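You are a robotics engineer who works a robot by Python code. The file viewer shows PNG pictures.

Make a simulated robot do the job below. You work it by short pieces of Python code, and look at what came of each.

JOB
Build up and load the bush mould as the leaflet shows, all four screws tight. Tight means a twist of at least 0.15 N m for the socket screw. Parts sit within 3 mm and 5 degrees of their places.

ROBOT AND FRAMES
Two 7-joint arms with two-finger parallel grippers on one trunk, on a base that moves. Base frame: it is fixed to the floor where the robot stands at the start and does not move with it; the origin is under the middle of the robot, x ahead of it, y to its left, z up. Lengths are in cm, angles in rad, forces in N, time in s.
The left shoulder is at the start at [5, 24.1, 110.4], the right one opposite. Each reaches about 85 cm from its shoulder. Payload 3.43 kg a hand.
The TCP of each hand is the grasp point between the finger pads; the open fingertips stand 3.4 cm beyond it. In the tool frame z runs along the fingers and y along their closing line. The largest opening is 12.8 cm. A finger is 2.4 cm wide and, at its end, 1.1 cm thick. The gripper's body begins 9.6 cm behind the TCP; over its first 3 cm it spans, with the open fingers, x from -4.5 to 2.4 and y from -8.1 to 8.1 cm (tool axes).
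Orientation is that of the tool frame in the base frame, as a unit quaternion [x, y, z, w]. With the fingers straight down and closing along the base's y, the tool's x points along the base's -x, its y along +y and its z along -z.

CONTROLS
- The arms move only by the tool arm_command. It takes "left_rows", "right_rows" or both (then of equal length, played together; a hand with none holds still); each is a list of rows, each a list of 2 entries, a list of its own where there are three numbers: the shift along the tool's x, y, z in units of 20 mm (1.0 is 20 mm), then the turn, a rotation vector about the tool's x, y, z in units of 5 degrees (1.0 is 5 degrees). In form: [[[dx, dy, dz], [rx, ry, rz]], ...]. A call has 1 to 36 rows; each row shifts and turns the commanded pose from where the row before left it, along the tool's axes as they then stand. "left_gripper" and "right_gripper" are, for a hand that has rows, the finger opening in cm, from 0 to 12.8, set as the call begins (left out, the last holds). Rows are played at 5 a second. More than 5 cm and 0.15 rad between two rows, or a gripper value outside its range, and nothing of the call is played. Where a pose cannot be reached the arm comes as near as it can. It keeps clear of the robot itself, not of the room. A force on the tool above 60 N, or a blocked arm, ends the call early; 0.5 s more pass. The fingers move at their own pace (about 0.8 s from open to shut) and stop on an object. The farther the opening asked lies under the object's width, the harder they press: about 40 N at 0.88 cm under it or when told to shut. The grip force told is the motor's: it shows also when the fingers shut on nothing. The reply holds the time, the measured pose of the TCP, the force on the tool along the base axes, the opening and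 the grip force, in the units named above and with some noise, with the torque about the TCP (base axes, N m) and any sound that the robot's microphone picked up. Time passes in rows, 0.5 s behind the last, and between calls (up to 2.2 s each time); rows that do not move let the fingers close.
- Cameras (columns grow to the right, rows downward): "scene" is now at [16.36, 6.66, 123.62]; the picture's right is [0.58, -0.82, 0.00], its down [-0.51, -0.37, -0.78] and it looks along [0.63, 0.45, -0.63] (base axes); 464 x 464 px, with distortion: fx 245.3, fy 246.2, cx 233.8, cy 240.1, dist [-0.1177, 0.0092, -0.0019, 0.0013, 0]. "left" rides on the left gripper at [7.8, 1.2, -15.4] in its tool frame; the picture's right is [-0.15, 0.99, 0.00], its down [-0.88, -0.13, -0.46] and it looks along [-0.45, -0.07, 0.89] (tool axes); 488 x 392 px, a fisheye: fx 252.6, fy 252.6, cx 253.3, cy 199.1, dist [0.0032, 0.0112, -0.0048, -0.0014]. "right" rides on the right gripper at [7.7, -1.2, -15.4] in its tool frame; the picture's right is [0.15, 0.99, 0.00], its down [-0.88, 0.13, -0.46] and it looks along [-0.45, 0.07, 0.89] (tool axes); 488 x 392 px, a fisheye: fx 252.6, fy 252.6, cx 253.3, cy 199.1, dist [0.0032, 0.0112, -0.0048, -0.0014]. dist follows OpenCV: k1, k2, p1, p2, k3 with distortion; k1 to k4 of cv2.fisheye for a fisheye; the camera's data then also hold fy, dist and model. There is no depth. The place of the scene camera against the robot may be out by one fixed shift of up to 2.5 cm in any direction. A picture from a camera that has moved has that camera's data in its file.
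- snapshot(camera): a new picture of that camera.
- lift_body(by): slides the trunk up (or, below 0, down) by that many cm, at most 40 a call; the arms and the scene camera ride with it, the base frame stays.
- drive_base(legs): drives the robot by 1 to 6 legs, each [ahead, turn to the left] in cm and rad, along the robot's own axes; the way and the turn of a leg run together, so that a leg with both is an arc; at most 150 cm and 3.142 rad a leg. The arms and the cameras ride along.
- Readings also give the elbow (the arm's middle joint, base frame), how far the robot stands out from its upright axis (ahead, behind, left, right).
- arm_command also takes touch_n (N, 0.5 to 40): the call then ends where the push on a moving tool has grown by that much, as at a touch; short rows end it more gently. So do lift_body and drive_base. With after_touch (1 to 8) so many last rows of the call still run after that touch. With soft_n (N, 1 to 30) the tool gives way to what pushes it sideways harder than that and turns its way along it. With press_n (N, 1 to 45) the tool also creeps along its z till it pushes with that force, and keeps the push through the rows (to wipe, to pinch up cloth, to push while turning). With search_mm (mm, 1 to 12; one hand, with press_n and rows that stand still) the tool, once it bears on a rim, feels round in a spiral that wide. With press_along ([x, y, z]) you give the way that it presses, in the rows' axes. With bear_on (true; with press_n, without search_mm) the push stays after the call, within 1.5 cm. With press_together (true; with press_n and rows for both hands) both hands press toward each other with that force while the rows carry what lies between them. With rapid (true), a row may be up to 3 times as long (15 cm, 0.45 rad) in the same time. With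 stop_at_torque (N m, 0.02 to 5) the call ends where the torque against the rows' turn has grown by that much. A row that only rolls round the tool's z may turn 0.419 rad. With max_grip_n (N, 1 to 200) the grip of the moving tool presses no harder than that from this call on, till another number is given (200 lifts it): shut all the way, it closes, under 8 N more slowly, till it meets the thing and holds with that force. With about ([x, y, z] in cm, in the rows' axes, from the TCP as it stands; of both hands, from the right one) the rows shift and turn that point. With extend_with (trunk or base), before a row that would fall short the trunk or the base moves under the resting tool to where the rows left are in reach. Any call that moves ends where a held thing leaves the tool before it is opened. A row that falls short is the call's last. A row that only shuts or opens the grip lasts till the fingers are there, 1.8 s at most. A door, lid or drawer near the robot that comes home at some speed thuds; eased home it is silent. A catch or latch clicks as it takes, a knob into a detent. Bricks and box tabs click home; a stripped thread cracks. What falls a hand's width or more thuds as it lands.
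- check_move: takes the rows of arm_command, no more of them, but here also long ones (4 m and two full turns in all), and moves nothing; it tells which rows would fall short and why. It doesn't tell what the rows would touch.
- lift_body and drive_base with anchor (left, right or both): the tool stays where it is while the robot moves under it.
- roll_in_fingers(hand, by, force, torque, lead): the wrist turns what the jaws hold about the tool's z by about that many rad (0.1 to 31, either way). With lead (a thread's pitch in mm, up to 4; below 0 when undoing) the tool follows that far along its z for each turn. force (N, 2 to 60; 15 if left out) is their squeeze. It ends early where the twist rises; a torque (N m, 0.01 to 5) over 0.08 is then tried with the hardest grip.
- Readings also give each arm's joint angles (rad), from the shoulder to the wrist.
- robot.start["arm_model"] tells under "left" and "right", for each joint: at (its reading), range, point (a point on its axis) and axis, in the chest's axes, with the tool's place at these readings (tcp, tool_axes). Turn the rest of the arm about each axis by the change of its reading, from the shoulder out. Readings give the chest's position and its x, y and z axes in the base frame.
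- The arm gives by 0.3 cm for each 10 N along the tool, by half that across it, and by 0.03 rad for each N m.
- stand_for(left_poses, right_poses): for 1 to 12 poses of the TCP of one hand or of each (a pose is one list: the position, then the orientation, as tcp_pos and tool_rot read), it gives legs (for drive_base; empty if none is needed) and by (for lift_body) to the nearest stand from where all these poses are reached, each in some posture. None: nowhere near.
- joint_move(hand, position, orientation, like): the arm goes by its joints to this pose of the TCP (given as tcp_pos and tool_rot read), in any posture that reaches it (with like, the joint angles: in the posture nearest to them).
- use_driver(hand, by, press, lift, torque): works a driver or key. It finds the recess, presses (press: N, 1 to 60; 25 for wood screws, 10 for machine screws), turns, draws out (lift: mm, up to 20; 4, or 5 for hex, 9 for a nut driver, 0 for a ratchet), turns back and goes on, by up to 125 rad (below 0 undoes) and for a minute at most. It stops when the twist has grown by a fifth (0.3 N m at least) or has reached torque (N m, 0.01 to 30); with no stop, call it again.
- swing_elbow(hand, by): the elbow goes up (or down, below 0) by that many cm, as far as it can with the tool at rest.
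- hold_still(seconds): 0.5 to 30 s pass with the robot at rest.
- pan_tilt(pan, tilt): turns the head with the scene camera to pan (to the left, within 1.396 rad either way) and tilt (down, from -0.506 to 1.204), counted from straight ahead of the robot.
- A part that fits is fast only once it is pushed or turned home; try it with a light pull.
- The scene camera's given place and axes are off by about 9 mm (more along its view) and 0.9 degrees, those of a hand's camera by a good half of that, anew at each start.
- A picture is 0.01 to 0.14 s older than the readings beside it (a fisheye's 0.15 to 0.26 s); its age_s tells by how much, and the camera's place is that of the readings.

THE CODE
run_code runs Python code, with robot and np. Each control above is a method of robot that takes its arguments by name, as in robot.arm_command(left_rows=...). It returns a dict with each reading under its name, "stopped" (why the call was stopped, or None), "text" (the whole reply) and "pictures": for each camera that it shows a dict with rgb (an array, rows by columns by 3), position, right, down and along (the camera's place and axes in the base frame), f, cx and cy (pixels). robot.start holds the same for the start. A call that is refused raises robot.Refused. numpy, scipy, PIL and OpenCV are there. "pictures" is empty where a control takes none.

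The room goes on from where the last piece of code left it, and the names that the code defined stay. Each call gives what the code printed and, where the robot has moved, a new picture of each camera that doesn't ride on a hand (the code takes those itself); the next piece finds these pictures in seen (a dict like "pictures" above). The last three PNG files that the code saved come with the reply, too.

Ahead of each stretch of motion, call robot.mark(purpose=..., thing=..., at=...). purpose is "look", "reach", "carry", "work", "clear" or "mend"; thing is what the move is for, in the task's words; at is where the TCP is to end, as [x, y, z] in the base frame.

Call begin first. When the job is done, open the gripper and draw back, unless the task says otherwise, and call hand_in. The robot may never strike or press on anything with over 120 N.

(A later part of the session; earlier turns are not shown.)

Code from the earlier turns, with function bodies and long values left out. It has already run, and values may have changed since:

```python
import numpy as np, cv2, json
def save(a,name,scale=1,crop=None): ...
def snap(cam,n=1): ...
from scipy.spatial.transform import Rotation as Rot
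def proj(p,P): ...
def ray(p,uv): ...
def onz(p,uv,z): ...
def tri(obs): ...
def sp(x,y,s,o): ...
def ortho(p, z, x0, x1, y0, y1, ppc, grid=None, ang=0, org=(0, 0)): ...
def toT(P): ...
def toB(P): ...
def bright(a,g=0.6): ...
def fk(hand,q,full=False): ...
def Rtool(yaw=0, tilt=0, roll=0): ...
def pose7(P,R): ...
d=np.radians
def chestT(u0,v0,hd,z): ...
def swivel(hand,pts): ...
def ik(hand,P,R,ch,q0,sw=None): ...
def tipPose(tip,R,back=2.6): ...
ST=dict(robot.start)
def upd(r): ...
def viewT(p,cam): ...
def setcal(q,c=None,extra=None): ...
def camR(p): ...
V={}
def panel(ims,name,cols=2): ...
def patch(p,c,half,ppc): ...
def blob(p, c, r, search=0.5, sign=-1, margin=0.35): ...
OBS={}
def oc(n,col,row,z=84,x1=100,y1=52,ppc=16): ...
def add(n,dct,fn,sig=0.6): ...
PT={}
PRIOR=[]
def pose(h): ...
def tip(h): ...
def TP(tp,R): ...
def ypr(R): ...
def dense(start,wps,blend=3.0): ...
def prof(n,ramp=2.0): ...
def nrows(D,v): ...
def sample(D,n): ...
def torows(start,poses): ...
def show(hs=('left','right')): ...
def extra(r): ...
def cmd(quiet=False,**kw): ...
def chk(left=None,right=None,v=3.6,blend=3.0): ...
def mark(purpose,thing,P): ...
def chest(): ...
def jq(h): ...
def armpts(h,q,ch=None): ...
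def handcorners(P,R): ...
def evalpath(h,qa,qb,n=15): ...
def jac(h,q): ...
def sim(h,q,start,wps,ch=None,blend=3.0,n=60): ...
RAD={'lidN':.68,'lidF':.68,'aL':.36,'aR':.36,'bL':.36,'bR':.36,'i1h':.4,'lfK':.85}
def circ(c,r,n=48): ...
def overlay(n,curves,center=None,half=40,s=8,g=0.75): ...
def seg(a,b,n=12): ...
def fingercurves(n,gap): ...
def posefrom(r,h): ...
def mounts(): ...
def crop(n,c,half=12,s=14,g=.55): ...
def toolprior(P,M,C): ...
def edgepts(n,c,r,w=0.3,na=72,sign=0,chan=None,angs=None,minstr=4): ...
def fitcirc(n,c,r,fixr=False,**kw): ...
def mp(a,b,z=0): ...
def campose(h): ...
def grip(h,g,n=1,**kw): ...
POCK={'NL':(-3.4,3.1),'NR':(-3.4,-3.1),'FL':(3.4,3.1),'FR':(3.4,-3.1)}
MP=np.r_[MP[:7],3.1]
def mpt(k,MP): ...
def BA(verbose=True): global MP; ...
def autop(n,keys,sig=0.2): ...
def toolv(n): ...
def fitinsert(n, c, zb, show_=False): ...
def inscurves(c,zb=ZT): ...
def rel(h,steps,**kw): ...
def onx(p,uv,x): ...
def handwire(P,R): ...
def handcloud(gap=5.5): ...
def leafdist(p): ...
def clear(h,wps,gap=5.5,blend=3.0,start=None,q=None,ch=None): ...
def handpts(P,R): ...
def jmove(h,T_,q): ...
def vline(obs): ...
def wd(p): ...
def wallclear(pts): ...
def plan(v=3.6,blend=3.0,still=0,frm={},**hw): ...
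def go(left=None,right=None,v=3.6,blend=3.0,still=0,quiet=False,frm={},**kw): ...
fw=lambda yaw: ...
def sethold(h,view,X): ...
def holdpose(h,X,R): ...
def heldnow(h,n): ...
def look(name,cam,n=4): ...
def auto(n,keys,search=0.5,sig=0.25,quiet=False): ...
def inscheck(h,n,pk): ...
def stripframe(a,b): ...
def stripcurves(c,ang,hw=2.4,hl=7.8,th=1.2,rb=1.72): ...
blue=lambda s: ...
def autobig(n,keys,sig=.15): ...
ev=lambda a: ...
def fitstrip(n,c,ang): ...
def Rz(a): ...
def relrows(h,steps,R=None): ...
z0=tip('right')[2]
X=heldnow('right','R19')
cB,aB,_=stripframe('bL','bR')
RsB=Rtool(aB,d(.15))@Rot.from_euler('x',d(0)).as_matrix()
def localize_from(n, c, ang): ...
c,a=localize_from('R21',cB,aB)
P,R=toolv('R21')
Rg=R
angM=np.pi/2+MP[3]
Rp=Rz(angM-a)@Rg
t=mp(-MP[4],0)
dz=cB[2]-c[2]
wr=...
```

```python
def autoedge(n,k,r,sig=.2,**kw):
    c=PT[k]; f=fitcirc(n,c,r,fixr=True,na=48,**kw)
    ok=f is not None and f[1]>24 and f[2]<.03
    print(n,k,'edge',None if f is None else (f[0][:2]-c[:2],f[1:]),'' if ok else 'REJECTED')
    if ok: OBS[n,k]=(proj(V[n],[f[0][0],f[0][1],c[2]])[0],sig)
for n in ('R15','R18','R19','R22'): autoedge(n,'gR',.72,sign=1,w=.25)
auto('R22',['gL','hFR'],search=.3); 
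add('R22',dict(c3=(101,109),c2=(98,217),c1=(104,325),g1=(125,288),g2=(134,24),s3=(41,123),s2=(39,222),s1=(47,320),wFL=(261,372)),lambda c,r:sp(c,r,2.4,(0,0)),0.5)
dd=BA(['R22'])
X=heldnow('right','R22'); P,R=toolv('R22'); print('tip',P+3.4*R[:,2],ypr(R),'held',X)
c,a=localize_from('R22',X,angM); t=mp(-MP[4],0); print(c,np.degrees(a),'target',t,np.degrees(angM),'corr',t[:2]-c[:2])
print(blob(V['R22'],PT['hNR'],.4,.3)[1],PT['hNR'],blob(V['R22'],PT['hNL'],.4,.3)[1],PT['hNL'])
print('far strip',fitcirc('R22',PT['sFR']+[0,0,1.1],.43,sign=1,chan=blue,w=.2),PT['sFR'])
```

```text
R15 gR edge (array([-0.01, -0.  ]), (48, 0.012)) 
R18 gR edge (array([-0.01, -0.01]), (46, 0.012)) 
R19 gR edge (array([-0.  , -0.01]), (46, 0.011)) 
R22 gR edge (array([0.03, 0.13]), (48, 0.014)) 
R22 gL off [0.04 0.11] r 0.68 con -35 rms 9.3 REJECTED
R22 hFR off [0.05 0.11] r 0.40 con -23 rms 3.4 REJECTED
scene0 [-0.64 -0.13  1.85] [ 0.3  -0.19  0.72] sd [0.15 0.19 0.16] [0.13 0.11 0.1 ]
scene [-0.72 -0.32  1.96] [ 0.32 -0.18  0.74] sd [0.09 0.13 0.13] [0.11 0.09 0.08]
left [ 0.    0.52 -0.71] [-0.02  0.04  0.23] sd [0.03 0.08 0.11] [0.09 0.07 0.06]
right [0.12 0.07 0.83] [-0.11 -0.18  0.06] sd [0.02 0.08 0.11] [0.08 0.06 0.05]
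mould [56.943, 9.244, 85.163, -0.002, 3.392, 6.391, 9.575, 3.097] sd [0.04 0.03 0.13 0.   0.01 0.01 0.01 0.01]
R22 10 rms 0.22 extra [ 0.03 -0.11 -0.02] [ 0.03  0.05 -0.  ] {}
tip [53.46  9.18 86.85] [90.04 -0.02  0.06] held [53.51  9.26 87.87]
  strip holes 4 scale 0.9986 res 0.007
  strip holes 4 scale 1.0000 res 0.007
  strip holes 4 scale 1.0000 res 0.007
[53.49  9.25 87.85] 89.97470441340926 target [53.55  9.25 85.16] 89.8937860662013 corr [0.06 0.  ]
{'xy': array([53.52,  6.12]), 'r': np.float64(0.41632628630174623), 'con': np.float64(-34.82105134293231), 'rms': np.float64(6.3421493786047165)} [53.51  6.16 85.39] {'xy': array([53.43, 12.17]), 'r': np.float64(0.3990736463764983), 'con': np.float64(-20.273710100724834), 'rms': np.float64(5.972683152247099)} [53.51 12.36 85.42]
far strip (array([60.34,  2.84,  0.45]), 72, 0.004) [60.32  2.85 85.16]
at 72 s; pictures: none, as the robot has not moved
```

```python
z0=tip('right')[2]
r=rel('right',[[.05,0,-.25,0,0,-.08]]+[[0,0,-.3]]*4+[[0,0,-.17]]*2,touch_n=7)
print('sunk',z0-tip('right')[2])
look('R23','right'); autoedge('R23','gR',.72,sign=1,w=.25); auto('R23',['hFR','hNR'],search=.3); dd=BA(['R23'])
X=heldnow('right','R23'); P,R=toolv('R23'); print('tip',P+3.4*R[:,2],ypr(R),'held',X)
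c,a=localize_from('R23',X,angM); print(c,np.degrees(a),'corr',t[:2]-c[:2])
save(V['R23']['rgb'],'r0.png',5,(120,20,340,290))
for k in ('s1','s2','s3','s4','c1','c2','c3','c4','g1','g2','wFL','wFR'): print(k,PT[k],BA.sd[k])
```

```text
right tip [53.61  9.22 85.53] ypr [89.96  0.16 -0.03] F [-0.19 -1.    3.3 ] M [ 0.16  0.02 -0.05] gap 4.73 grip 27.0 elbow [ 62.37 -19.86 114.25] q [ 1.37  0.16 -1.65  1.91  1.35 -1.53  0.36]
t 73.7 chest [ 23.02   0.94 120.19] stopped None
   >> right joints allow a turn about the tool's z of: [2.793, -3.316]
sunk 1.4499863962453503
R23 gR edge (array([-0.03,  0.08]), (47, 0.018)) 
R23 hFR off [-0.01  0.06] r 0.42 con -23 rms 3.7 REJECTED
R23 hNR off [0.   0.07] r 0.42 con -45 rms 5.4 
scene0 [-0.65 -0.12  1.84] [ 0.3  -0.19  0.72] sd [0.15 0.18 0.16] [0.13 0.11 0.1 ]
scene [-0.72 -0.31  1.96] [ 0.32 -0.18  0.74] sd [0.09 0.13 0.12] [0.11 0.09 0.08]
left [-0.    0.52 -0.71] [-0.02  0.03  0.23] sd [0.03 0.08 0.1 ] [0.09 0.07 0.06]
right [0.12 0.06 0.83] [-0.11 -0.18  0.06] sd [0.02 0.08 0.11] [0.08 0.06 0.05]
mould [56.938, 9.245, 85.159, -0.002, 3.392, 6.391, 9.575, 3.097] sd [0.04 0.03 0.13 0.   0.01 0.01 0.01 0.01]
R23 2 rms 0.09 extra [-0.   -0.03 -0.06] [ 0.02  0.02 -0.04] {}
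tip [53.55  9.23 85.35] [90.09  0.12 -0.03] held [53.6   9.3  86.38]
  strip holes 4 scale 1.0003 res 0.011
  strip holes 4 scale 1.0003 res 0.011
  strip holes 4 scale 1.0001 res 0.011
[53.56  9.28 86.39] 89.94139851603565 corr [-0.01 -0.03]
s1 [78.87  7.52 85.51] [0.08 0.05 0.15]
s2 [78.89  3.11 85.5 ] [0.07 0.05 0.14]
s3 [78.87 -1.28 85.5 ] [0.05 0.05 0.13]
s4 [78.85 -5.59 85.45] [0.06 0.09 0.15]
c1 [74.35  7.52 85.95] [0.07 0.04 0.14]
c2 [74.38  3.11 85.86] [0.06 0.04 0.14]
c3 [74.33 -1.25 85.89] [0.06 0.05 0.13]
c4 [74.34 -5.67 85.91] [0.06 0.07 0.14]
g1 [69.8   5.31 89.15] [0.07 0.04 0.14]
g2 [69.97 -3.48 88.94] [0.2  0.08 0.23]
wFL [67.56  9.87 83.74] [0.07 0.05 0.15]
wFR [67.67 -7.96 83.7 ] [0.06 0.05 0.14]
at 74 s; pictures: scene, r0.png
```

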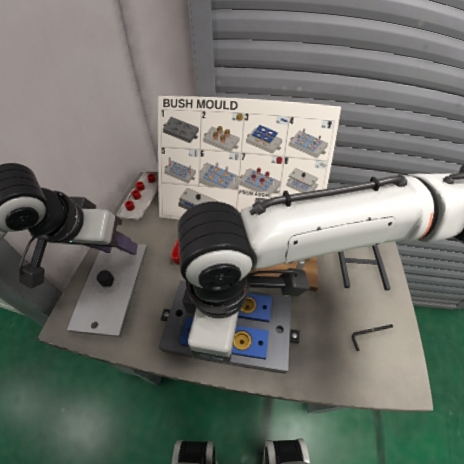

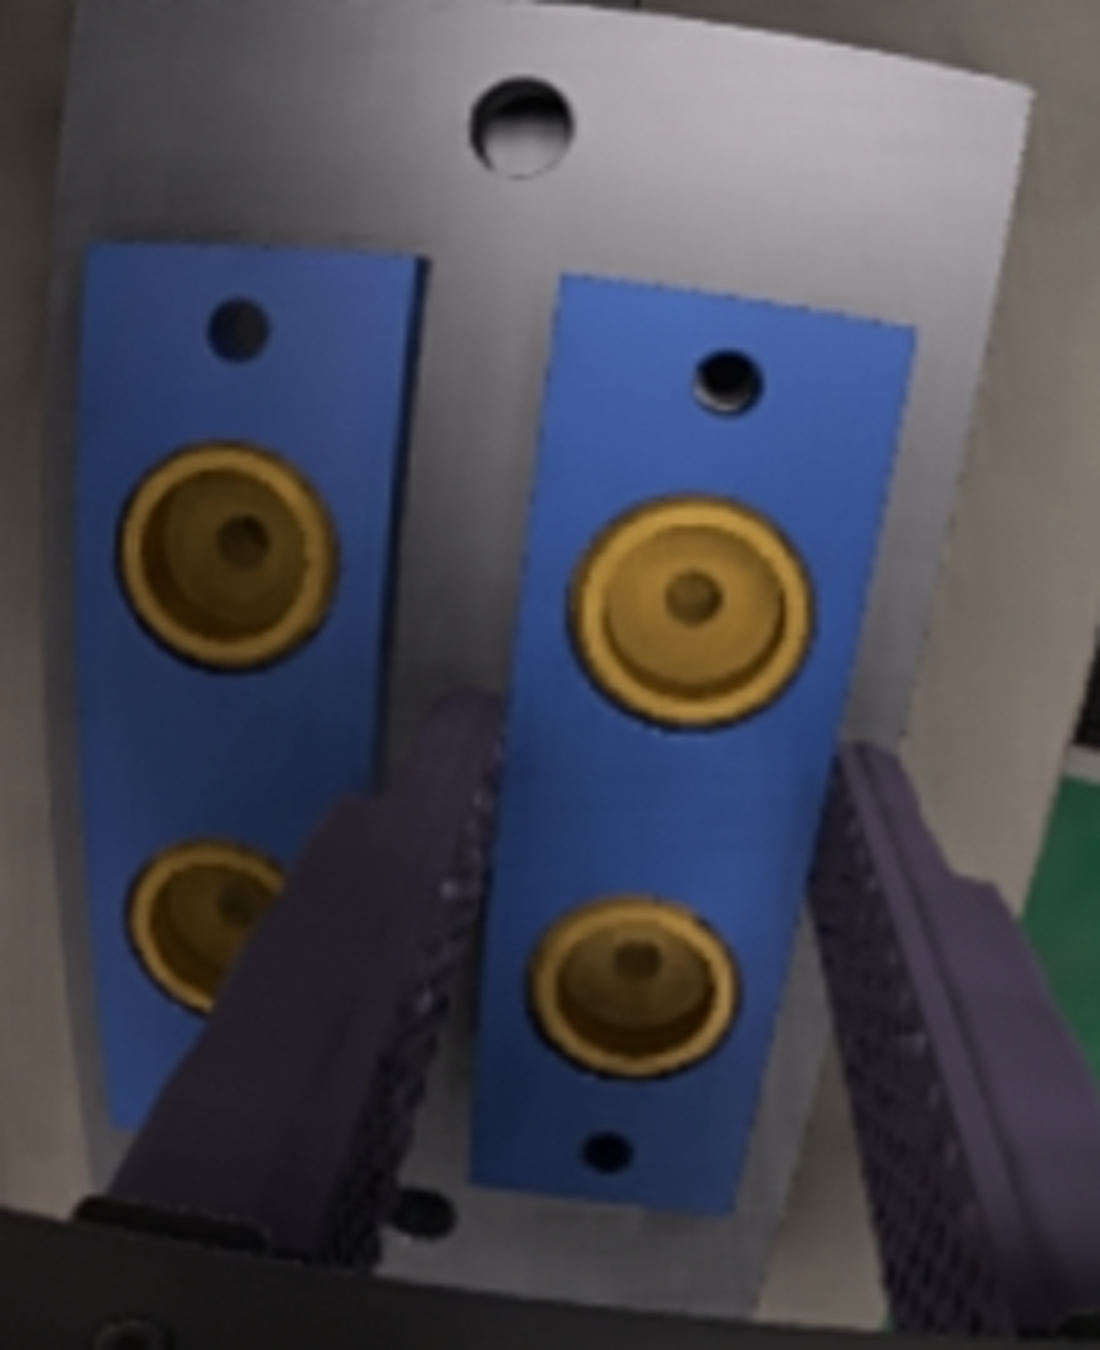

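```python
ZB=83.72
def screwcurves(c,rh=.65,hh=.8,rs=.39): return [circ(c,rh,24),circ(np.array(c)-[0,0,hh],rh,24),circ([c[0],c[1],ZB],rs,16)]
ims=[overlay(n,screwcurves(PT[k]),half=18,s=11,g=.5) for n,k in (('R7','s4'),('R8','s4'),('R12','s4'),('R18','s2'),('R18','s1'),('R15','s3'),('R15','s2'),('R22','s2'))]
panel(ims,'a.png',4)
def pincurves(c,r): return [circ(c,r,24),circ([c[0],c[1],ZB],r,24)]
ims=[overlay(n,pincurves(PT[k],.45 if k[0]=='c' else .65),half=18 if k[0]=='c' else 33,s=11 if k[0]=='c' else 6,g=.8) for n,k in (('R7','c4'),('R8','c4'),('R18','c2'),('R15','c3'),('R18','g1'),('R15','g2'),('R22','g1'),('R22','g2'))]
panel(ims,'b.png',4)
```

```text
at 74 s; pictures: a.png, b.png
```

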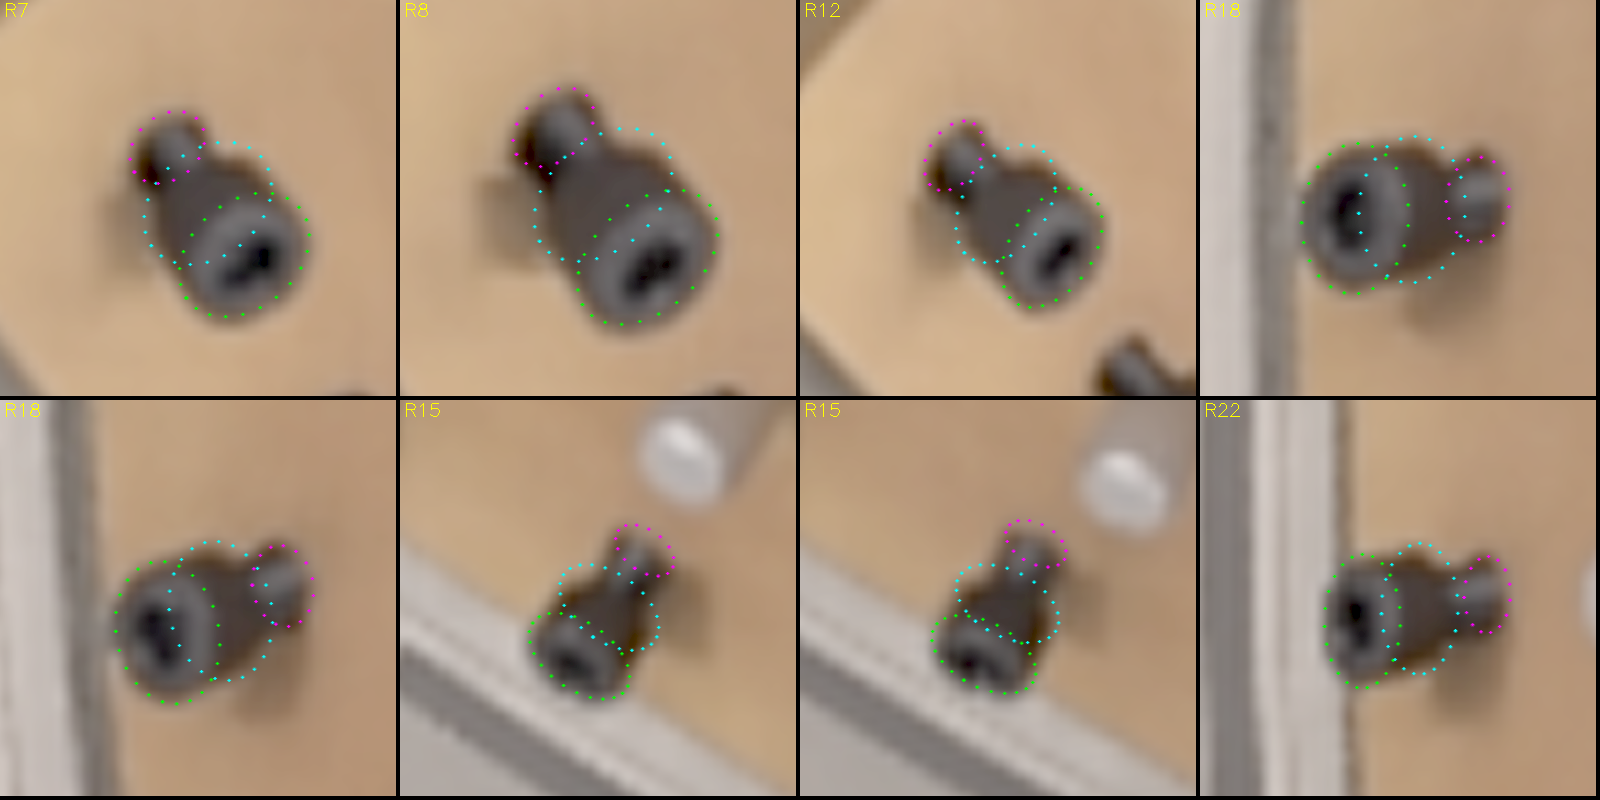

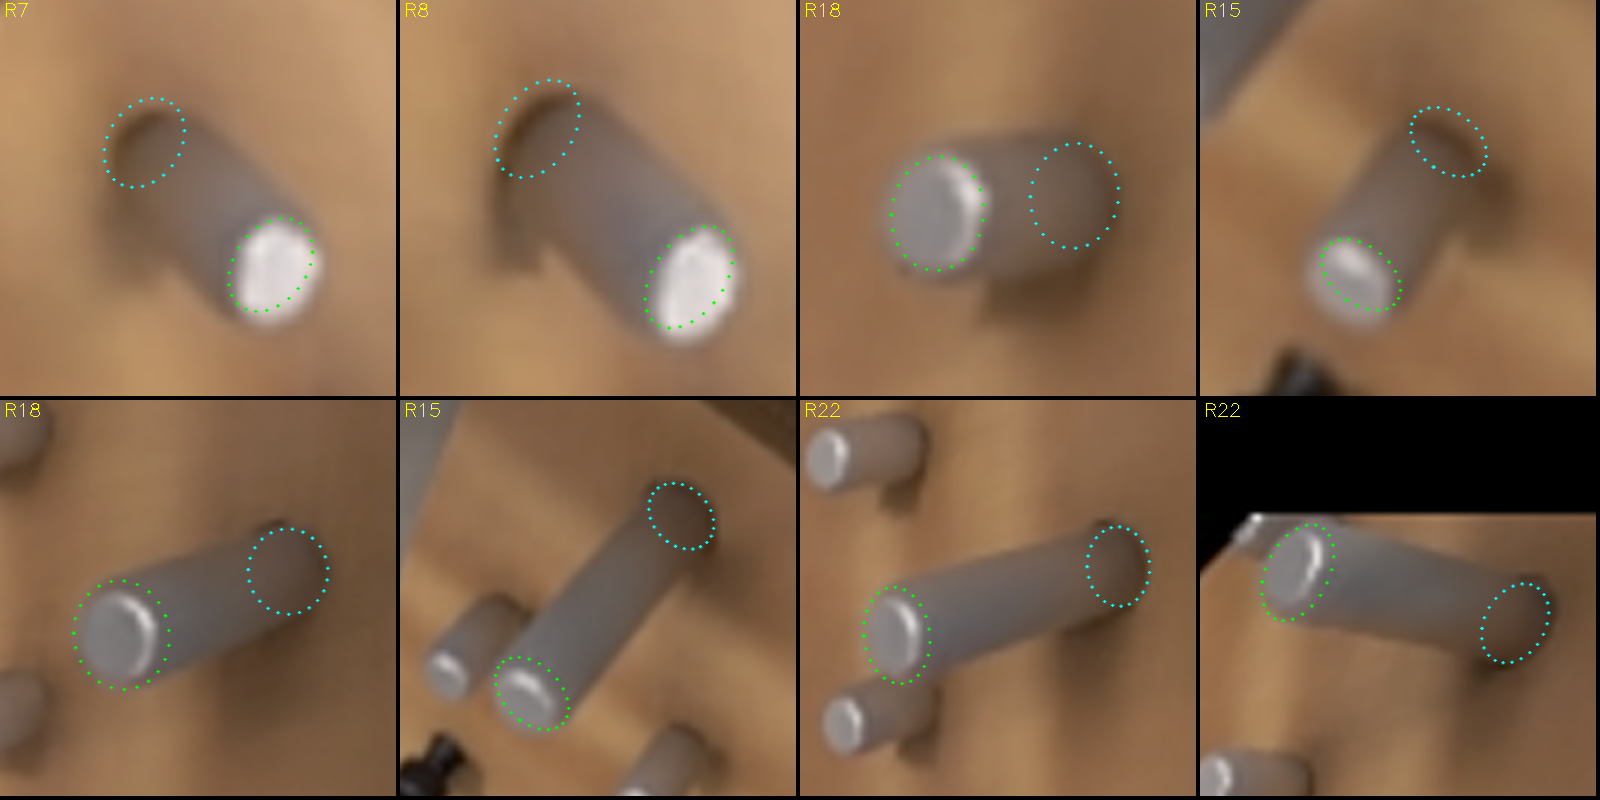

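```python
def release(h,g,up=3.0,ease=.18,R=None):
    n=max(2,int(np.ceil(up/1.6))); w=np.diff(np.r_[0,prof(n,1.2)])
    return rel(h,[[0,0,ease],[0,0,0],[0,0,0]]+[[0,0,up*a] for a in w],**{h+'_gripper':g},quiet=True)
mark('clear','blue strip',pose('right')[0]+[0,0,3])
r=release('right',5.55,3.0)
Rs=Rtool(d(40),0); s=PT['s4']
wr=[TP([57,6,92.5],Rtool(d(80),0)),TP([s[0]-1,s[1],92.5],Rs),TP([s[0],s[1],90],Rs),TP([s[0],s[1],86.3],Rs)]
clear('right',wr,2.5)
mark('reach','socket screw 1',TP([s[0],s[1],84.9],Rs)[0])
r=go(right=wr,v=3.8,still=1,right_gripper=2.5)
look('R24','right'); look('S7','scene')
save(V['R24']['rgb'],'r0.png',2.4); save(V['S7']['rgb'],'a.png',8,(155,275,305,375))
```

```text
>> right joints allow a turn about the tool's z of: [2.793, -3.316]
right leaflet 3.5 wall 36.4 arm axis to wall 41.0 ikerr 0.00 q [ 1.41  0.51 -1.54  1.36  1.45 -1.49  0.33] elbow [ 61.8  -30.23 115.85] low elbow 116.0
right tip [78.94 -5.55 86.26] ypr [39.79  0.    0.  ] F [-0.54 -0.54 -0.2 ] M [ 0.   -0.02  0.04] gap 2.44 grip 0.2 elbow [ 61.75 -29.98 115.99] q [ 1.41  0.51 -1.54  1.35  1.45 -1.49  0.33]
t 78.0 chest [ 22.85   0.99 120.25] stopped None
   >> right joints allow a turn about the tool's z of: [2.618, -3.316]
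at 78 s; pictures: scene, r0.png, a.png
```

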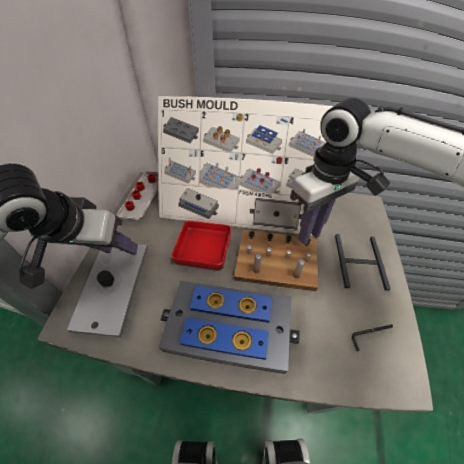

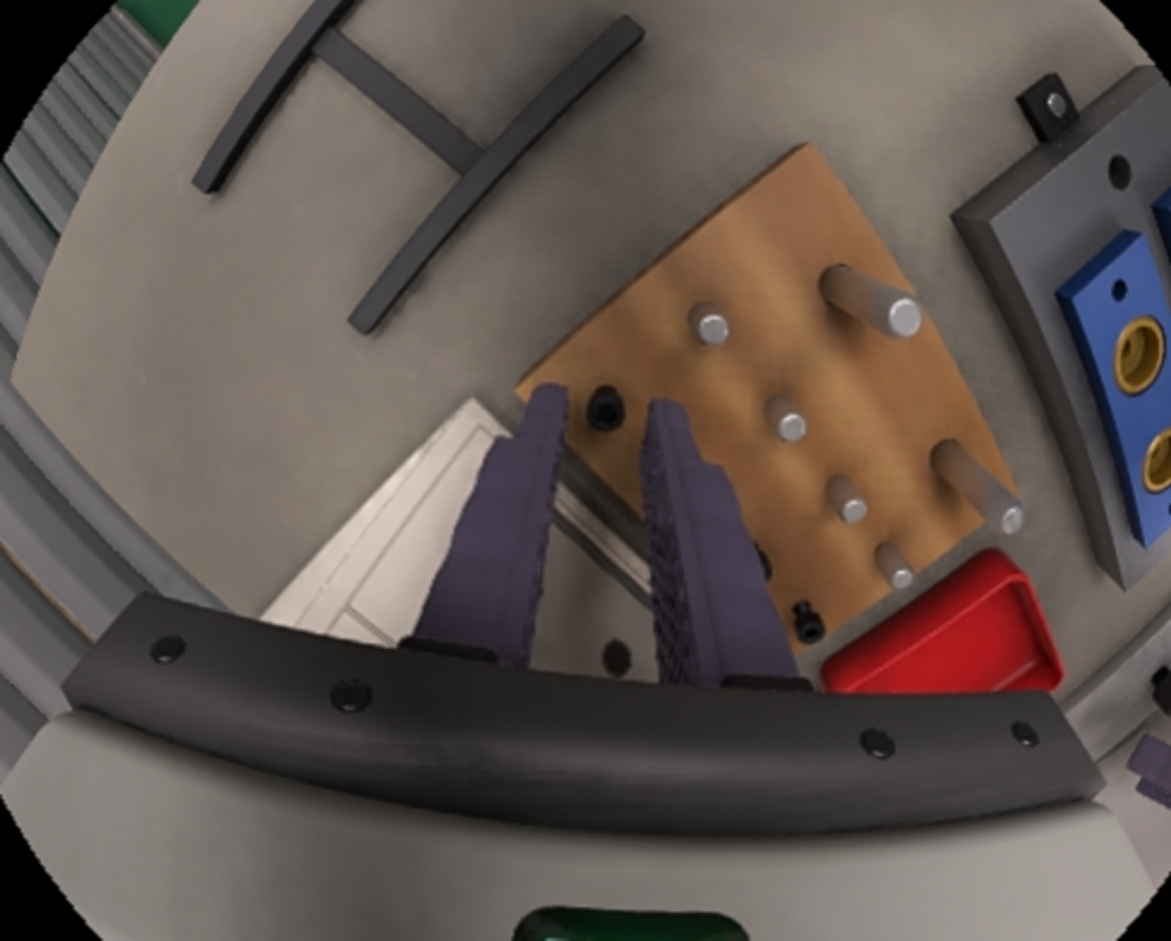

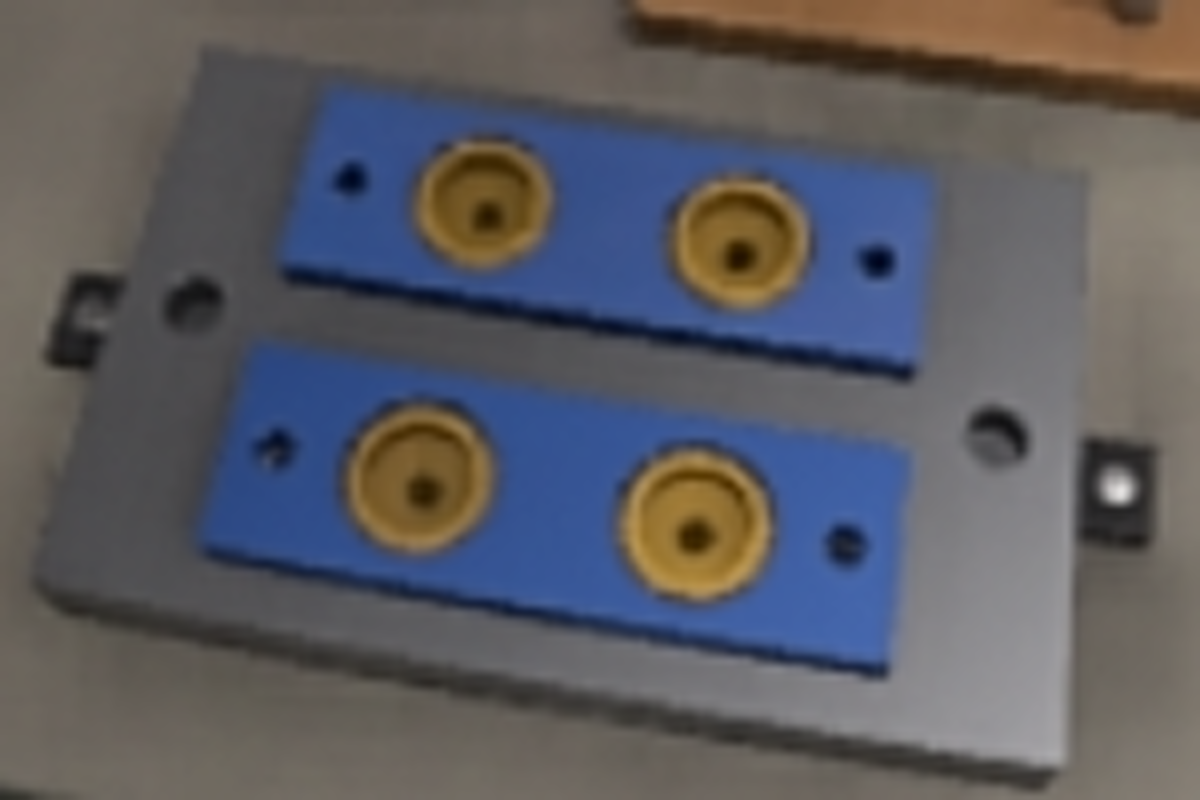

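```python
def hullmask(p,cyls,box,ss=8):
    x0,y0,x1,y1=box; m=np.zeros(((y1-y0)*ss,(x1-x0)*ss),np.uint8)
    for a,b,r in cyls:
        a=np.array(a,float);b=np.array(b,float); ax=(b-a)/np.linalg.norm(b-a); e1=np.cross(ax,[1,0.1,0]); e1/=np.linalg.norm(e1); e2=np.cross(ax,e1)
        t=np.linspace(0,2*np.pi,40,endpoint=False)[:,None]; ring=r*(np.cos(t)*e1+np.sin(t)*e2)
        uv=(proj(p,np.concatenate([a+ring,b+ring]))-[x0,y0]+.5)*ss-.5
        h=cv2.convexHull(uv.astype(np.float32))[:,0]
        mm=np.zeros_like(m); cv2.fillConvexPoly(mm,np.round(h*64).astype(np.int32),255,cv2.LINE_8,6); m=np.maximum(m,mm)
    m=cv2.GaussianBlur(m.astype(np.float32)/255,(0,0),0.6*ss)
    return cv2.resize(m,(x1-x0,y1-y0),interpolation=cv2.INTER_AREA)
def silfit(n,model,x0,steps,chan=None,band=3,valid=None):
    p=V[n]; x0=np.array(x0,float); g=p['f32'].mean(2) if chan is None else chan(p['f32'])
    pts=np.concatenate([np.array([a,b],float) for a,b,r in model(x0)]); uv=proj(p,pts); rp=max(r for a,b,r in model(x0))*p['f']/np.linalg.norm(pts.mean(0)-p['position'])
    box=[int(v) for v in np.r_[uv.min(0)-rp-9,uv.max(0)+rp+10]]; box=[max(box[0],0),max(box[1],0),min(box[2],g.shape[1]),min(box[3],g.shape[0])]
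    G=g[box[1]:box[3],box[0]:box[2]]; Y,X=np.indices(G.shape); x=x0.copy(); steps=np.array(steps,float)
    for rnd in range(3):
        m=hullmask(p,model(x),box); b=(m>.5).astype(np.uint8); k=cv2.getStructuringElement(cv2.MORPH_ELLIPSE,(2*band+1,)*2)
        W=(cv2.dilate(b,k)-cv2.erode(b,k))>0
        if valid is not None: W&=valid[box[1]:box[3],box[0]:box[2]]
        xx=(X[W]-X[W].mean())/10;yy=(Y[W]-Y[W].mean())/10
        def f(z):
            m=hullmask(p,model(z),box)[W]; A=np.stack([1-m,(1-m)*xx,(1-m)*yy,m,m*xx,m*yy],1); kk=np.linalg.lstsq(A,G[W],rcond=None)[0]; f.k=kk
            return A@kk-G[W]
        for it in range(4):
            r=f(x); J=np.stack([(f(x+np.eye(len(x))[j]*steps[j])-f(x-np.eye(len(x))[j]*steps[j]))/2 for j in range(len(x))],1)
            sc=1.5*np.median(abs(r))+1e-3; w=1/(1+(r/(2.5*sc))**2)
            dx=-np.linalg.solve(J.T@(J*w[:,None])+1e-2*sc**2*np.eye(len(x)),J.T@(w*r)); x=x+np.clip(dx,-4,4)*steps
    r=f(x); return x,round(float(np.sqrt(np.mean(r**2))),1),np.round(f.k[[0,3]])
def scr(c,rh=.65,hh=.78,zb=ZB,rs=.39): c=np.array(c,float); return [(c,c-[0,0,hh],rh),(c-[0,0,hh],[c[0],c[1],zb],rs)]
red=lambda s:s[...,0]
for n,k in (('R7','s4'),('R8','s4'),('R12','s4'),('R18','s2'),('R18','s1'),('R7','s3'),('R24','s4'),('R24','s1')):
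    print(n,k,silfit(n,lambda x:scr(x[:3],x[3],x[4]),np.r_[PT[k],.65,.78],[.03]*5,red))
```

```text
R7 s4 (array([78.88, -5.52, 85.5 ,  0.62,  0.86]), 15.2, array([138.,  32.]))
R8 s4 (array([78.88, -5.52, 85.53,  0.62,  0.9 ]), 17.1, array([133.,  32.]))
R12 s4 (array([78.88, -5.5 , 85.51,  0.6 ,  0.93]), 17.5, array([144.,  32.]))
R18 s2 (array([78.88,  3.12, 85.58,  0.59,  0.98]), 18.9, array([111.,  30.]))
R18 s1 (array([78.9 ,  7.53, 85.53,  0.6 ,  0.92]), 16.4, array([106.,  28.]))
R7 s3 (array([78.89, -1.08, 85.51,  0.61,  0.87]), 12.7, array([136.,  30.]))
R24 s4 (array([78.83, -5.69, 85.73,  0.62,  0.73]), 6.1, array([82., 23.]))
R24 s1 (array([78.85,  7.66, 85.53,  0.61,  0.84]), 7.7, array([97., 25.]))
at 78 s; pictures: none, as the robot has not moved
```

```python
def autopin(n,keys,search=.35,sig=.35,quiet=True):
    for k in keys:
        r=.43 if k[0]=='c' else .53
        u=proj(V[n],PT[k])[0]; H,W=V[n]['rgb'].shape[:2]
        if not(10<u[0]<W-10 and 10<u[1]<H-10): continue
        q=dict(V[n]); q['f32']=np.repeat(V[n]['f32'][...,2:3],3,2)
        uv,i=blob(q,PT[k],r,search=search,sign=1,margin=.2)
        ok=i['con']>20 and abs(i['r']/r-1)<0.25
        if not quiet or not ok: print(n,k,'off',i['xy']-PT[k][:2],'r %.2f con %.0f rms %.1f'%(i['r'],i['con'],i['rms']),'' if ok else 'REJECTED')
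        if ok: OBS[n,k]=(uv,sig)
autopin('R24',['c1','c2','c3','c4','g1','g2'],quiet=False)
autopin('R7',['c2','c3','c4']); autopin('R8',['c3','c4']); autopin('R15',['c2','c3','c4','g2']); autopin('R18',['c1','c2','c3','g1']); autopin('R22',['c1','c2','c3','g1','g2'])
for k in POCK:
    PT['k'+k]=PT['s'+k]+[0,0,1.2]; RAD['k'+k]=.44; PT['q'+k]=PT['p'+k]+[0,0,1.2]
yel=lambda s:(s[...,0]+s[...,1])/2-s[...,2]
def autoq(n,keys,sig=.2,quiet=True):
    for k in keys:
        c=PT['q'+k]; f=fitcirc(n,c,1.68,sign=-1,chan=yel,fixr=False,w=.3,minstr=3)
        ok=f is not None and f[1]>50 and f[2]<.03 and abs(f[0][2]-1.68)<.08
        if not quiet or not ok: print(n,'q'+k,None if f is None else (f[0][:2]-c[:2],f[0][2],f[1:]),'' if ok else 'REJECTED')
        if ok: OBS[n,'q'+k]=(proj(V[n],[f[0][0],f[0][1],c[2]])[0],sig)
autoq('S7',POCK,quiet=False); autoq('R23',['NR','NL','FR'],quiet=False); autoq('R22',['FR']); autoq('R19',['FR','FL']); autoq('R24',['FR'],quiet=False)
auto('S7',['k'+k for k in POCK]+['h'+k for k in POCK]+['gL','lidN'],search=.3,quiet=True); auto('R24',['kFR','gR'],search=.3); auto('R22',['kFR'],search=.3); auto('R19',['kFR','kFL'],search=.3); auto('R23',['kFR','kNL','kNR'],search=.3)
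add('R24',dict(wFR=(806,143),lfBR=(473,397)),lambda c,r:sp(c,r,2.4,(0,0)),0.6)
dd=BA(['R24','S7','R23'])
for k in POCK: print(k,PT['k'+k],PT['s'+k],PT['q'+k],PT['h'+k])
x,rms,_=silfit('R24',lambda x:scr([x[0],x[1],85.5],.61,.85),PT['s4'][:2],[.03]*2,red); P,R=toolv('R24'); print(x,rms,PT['s4'],P+3.4*R[:,2],ypr(R))
panel([overlay('R24',screwcurves([x[0],x[1],85.5],.61,.85),half=28,s=12,g=.45)],'a.png',1)
```

```text
R24 c1 off [-0.06  0.1 ] r 0.52 con 89 rms 14.4 
R24 c2 off [-0.09  0.14] r 0.51 con 92 rms 9.8 
R24 c3 off [-0.04  0.04] r 0.51 con 91 rms 11.7 
R24 c4 off [-0.02  0.03] r 0.51 con 86 rms 12.1 
R24 g1 off [-0.02  0.04] r 0.51 con 46 rms 10.0 
R24 g2 off [-0.27  0.13] r 0.54 con 73 rms 10.8 
R15 c4 off [-0.17 -0.09] r 0.26 con 105 rms 9.4 REJECTED
S7 qNL (array([-0.02,  0.02]), np.float64(1.685), (72, 0.006)) 
S7 qNR (array([0.01, 0.01]), np.float64(1.678), (72, 0.007)) 
S7 qFL (array([-0.04,  0.01]), np.float64(1.689), (72, 0.006)) 
S7 qFR (array([-0.02, -0.01]), np.float64(1.683), (72, 0.01)) 
R23 qNR (array([ 0.03, -0.01]), np.float64(1.677), (72, 0.014)) 
R23 qNL (array([ 0.02, -0.02]), np.float64(1.682), (72, 0.011)) 
R23 qFR (array([-0.03, -0.03]), np.float64(1.674), (72, 0.009)) 
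R24 qFR (array([ 0.03, -0.13]), np.float64(1.667), (61, 0.009)) 
R24 kFR off [ 0.01 -0.06] r 0.43 con -88 rms 3.5 
R24 gR off [ 0.02 -0.09] r 0.69 con -63 rms 2.4 
R22 kFR off [-0.01 -0.01] r 0.45 con -55 rms 2.7 
R19 kFR off [-0.03  0.01] r 0.44 con -101 rms 7.0 
R19 kFL off [-0.03 -0.02] r 0.42 con -64 rms 2.8 
R23 kFR off [-0.01  0.02] r 0.45 con -53 rms 1.9 
R23 kNL off [0.01 0.05] r 0.43 con -45 rms 1.3 
R23 kNR off [ 0.02 -0.04] r 0.39 con -103 rms 11.6 
scene0 [-0.63 -0.11  1.81] [ 0.31 -0.2   0.72] sd [0.15 0.18 0.16] [0.13 0.11 0.1 ]
scene [-0.69 -0.31  1.94] [ 0.33 -0.19  0.76] sd [0.09 0.13 0.12] [0.11 0.09 0.07]
left [ 0.    0.51 -0.72] [-0.04  0.03  0.23] sd [0.03 0.08 0.1 ] [0.09 0.07 0.06]
right [0.12 0.06 0.82] [-0.11 -0.16  0.05] sd [0.02 0.08 0.11] [0.07 0.06 0.05]
mould [56.943, 9.238, 85.152, -0.002, 3.395, 6.396, 9.582, 3.1] sd [0.04 0.03 0.13 0.   0.01 0.01 0.01 0.01]
R24 11 rms 0.26 extra [0.   0.03 0.03] [ 0.06 -0.02  0.08] {}
S7 14 rms 0.12 extra [ 0.01  0.   -0.01] [0.   0.01 0.04] {}
R23 8 rms 0.08 extra [-0.01 -0.05 -0.05] [ 0.02 -0.    0.01] {}
NL [53.6  15.6  86.46] [53.56 15.64 85.15] [53.58 12.39 86.24] [53.52 12.35 85.37]
NR [53.56  2.82 86.4 ] [53.53  2.85 85.15] [53.57  6.15 86.27] [53.51  6.15 85.38]
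FL [60.33 15.61 86.37] [60.35 15.63 85.15] [60.34 12.33 86.26] [61.2  12.64 83.42]
FR [60.31  2.84 86.33] [60.32  2.83 85.15] [60.33  6.11 86.27] [60.34  6.1  85.39]
[78.87 -5.64] 7.9 [78.83 -5.61 85.46] [78.96 -5.52 86.23] [39.96 -0.21  0.04]
at 78 s; pictures: a.png
```

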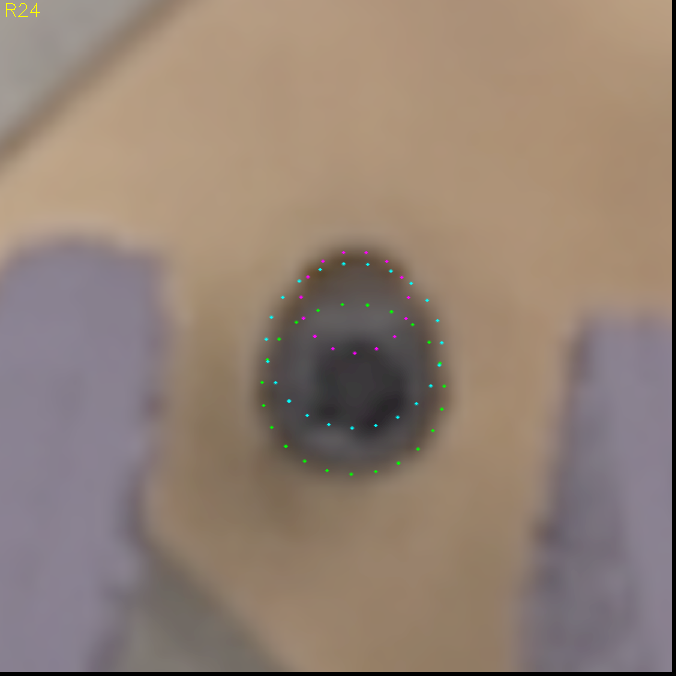

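```python
def holeprior(P,M,C):
    r=[]
    for k in POCK:
        if 'h'+k in P: r.append((P['h'+k]-P['p'+k]-[0,0,.23])/[.04,.04,.05])
        if 'q'+k in P: r.append((P['q'+k]-P['p'+k]-[0,0,1.15])/[.04,.04,.08])
        if 'k'+k in P: r.append((P['k'+k]-P['s'+k]-[0,0,1.2])/[.06,.06,.06])
    return np.concatenate(r)
PRIOR[:]=[toolprior,holeprior]; dd=BA(False)
x,rms,_=silfit('R24',lambda x:scr([x[0],x[1],85.5],.61,.85),PT['s4'][:2],[.03]*2,red); P,R=toolv('R24'); tp=P+3.4*R[:,2]; dx=np.r_[x,84.86]-tp; print(dx)
r=rel('right',[[dx[0]*.6,dx[1]*.6,dx[2]*.3],[dx[0]*.4,dx[1]*.4,dx[2]*.45],[0,0,dx[2]*.25]],quiet=True)
r=grip('right',0,2,max_grip_n=20)
look('R25','right'); autopin('R25',['c1','c2','c3','c4','g1','g2']); auto('R25',['kFR','gR'],search=.3); dd=BA(['R25'])
x,rms,_=silfit('R25',lambda x:scr([x[0],x[1],85.5],.61,.85),PT['s4'][:2],[.03]*2,red); P,R=toolv('R25'); print(x,rms,P+3.4*R[:,2],ypr(R))
panel([overlay('R25',screwcurves([x[0],x[1],85.5],.61,.85),half=28,s=12,g=.45)],'a.png',1)
```

```text
[-0.09 -0.12 -1.37]
   >> right joints allow a turn about the tool's z of: [2.618, -3.316]
right tip [78.79 -5.76 84.9 ] ypr [39.79 -0.04  0.16] F [ 0.36  0.61 -0.4 ] M [-0.03 -0.02  0.01] gap 1.22 grip 14.3 elbow [ 61.79 -29.99 115.06] q [ 1.39  0.51 -1.55  1.35  1.43 -1.47  0.33]
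t 81.3 chest [ 22.85   0.99 120.25] stopped None
   >> right joints allow a turn about the tool's z of: [2.618, -3.316]
R25 kFR off [-0.04  0.05] r 0.42 con -87 rms 3.3 
R25 gR off [-0.    0.02] r 0.69 con -62 rms 2.8 
scene0 [-0.62 -0.11  1.8 ] [ 0.31 -0.2   0.72] sd [0.15 0.18 0.16] [0.13 0.11 0.1 ]
scene [-0.69 -0.32  1.93] [ 0.33 -0.19  0.76] sd [0.08 0.12 0.12] [0.11 0.09 0.07]
left [ 0.    0.52 -0.72] [-0.04  0.03  0.23] sd [0.03 0.08 0.1 ] [0.09 0.07 0.06]
right [0.11 0.07 0.81] [-0.09 -0.16  0.05] sd [0.02 0.07 0.1 ] [0.07 0.06 0.05]
mould [56.946, 9.237, 85.153, -0.002, 3.395, 6.398, 9.585, 3.102] sd [0.04 0.03 0.12 0.   0.01 0.01 0.01 0.01]
R25 8 rms 0.12 extra [-0.04 -0.01  0.03] [0.08 0.   0.04] {}
[78.87 -5.63] 6.4 [78.78 -5.69 84.79] [39.92 -0.05  0.16]
at 81 s; pictures: scene, a.png
```

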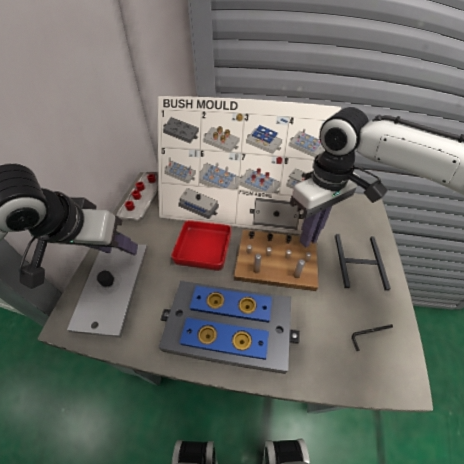

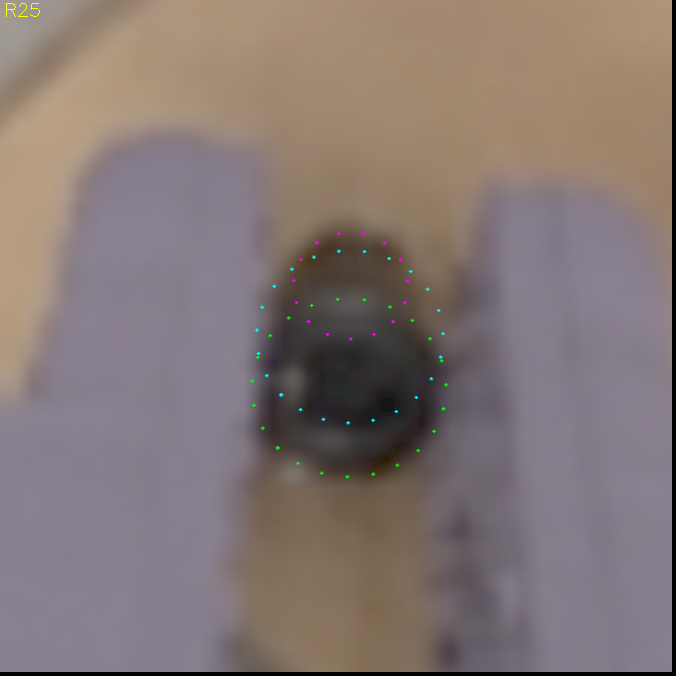

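```python
sethold('right','R25',[x[0],x[1],85.5]); Rg=toolv('R25')[1]; t=PT['kFR']; Rp=Rz(d(20))@Rg
wr=[holdpose('right',[x[0],x[1],93.4],Rg),holdpose('right',[t[0]+1,t[1]-.5,93.4],Rp),holdpose('right',[t[0],t[1],92],Rp),holdpose('right',[t[0],t[1],90.1],Rp)]
mark('carry','socket screw 1 to the far right hole',holdpose('right',[t[0],t[1],88.2],Rp)[0])
r=go(right=wr,v=3.2,still=1,frm={'right':'R25'},blend=3.5)
look('R26','right'); look('S8','scene'); look('L9','left')
save(V['R26']['rgb'],'r0.png',2.4); save(V['L9']['rgb'],'l0.png',2)
```

```text
right tip [60.2   2.91 89.3 ] ypr [59.75 -0.41  0.05] F [-0.26 -0.11 -0.6 ] M [ 0.01 -0.03  0.  ] gap 1.23 grip 19.0 elbow [ 62.45 -26.98 116.62] q [ 1.43  0.41 -1.56  1.94  1.44 -1.58  0.66]
t 84.2 chest [ 22.95   1.1  120.67] stopped None
   >> right joints allow a turn about the tool's z of: [2.443, -3.665]
at 84 s; pictures: scene, r0.png, l0.png
```

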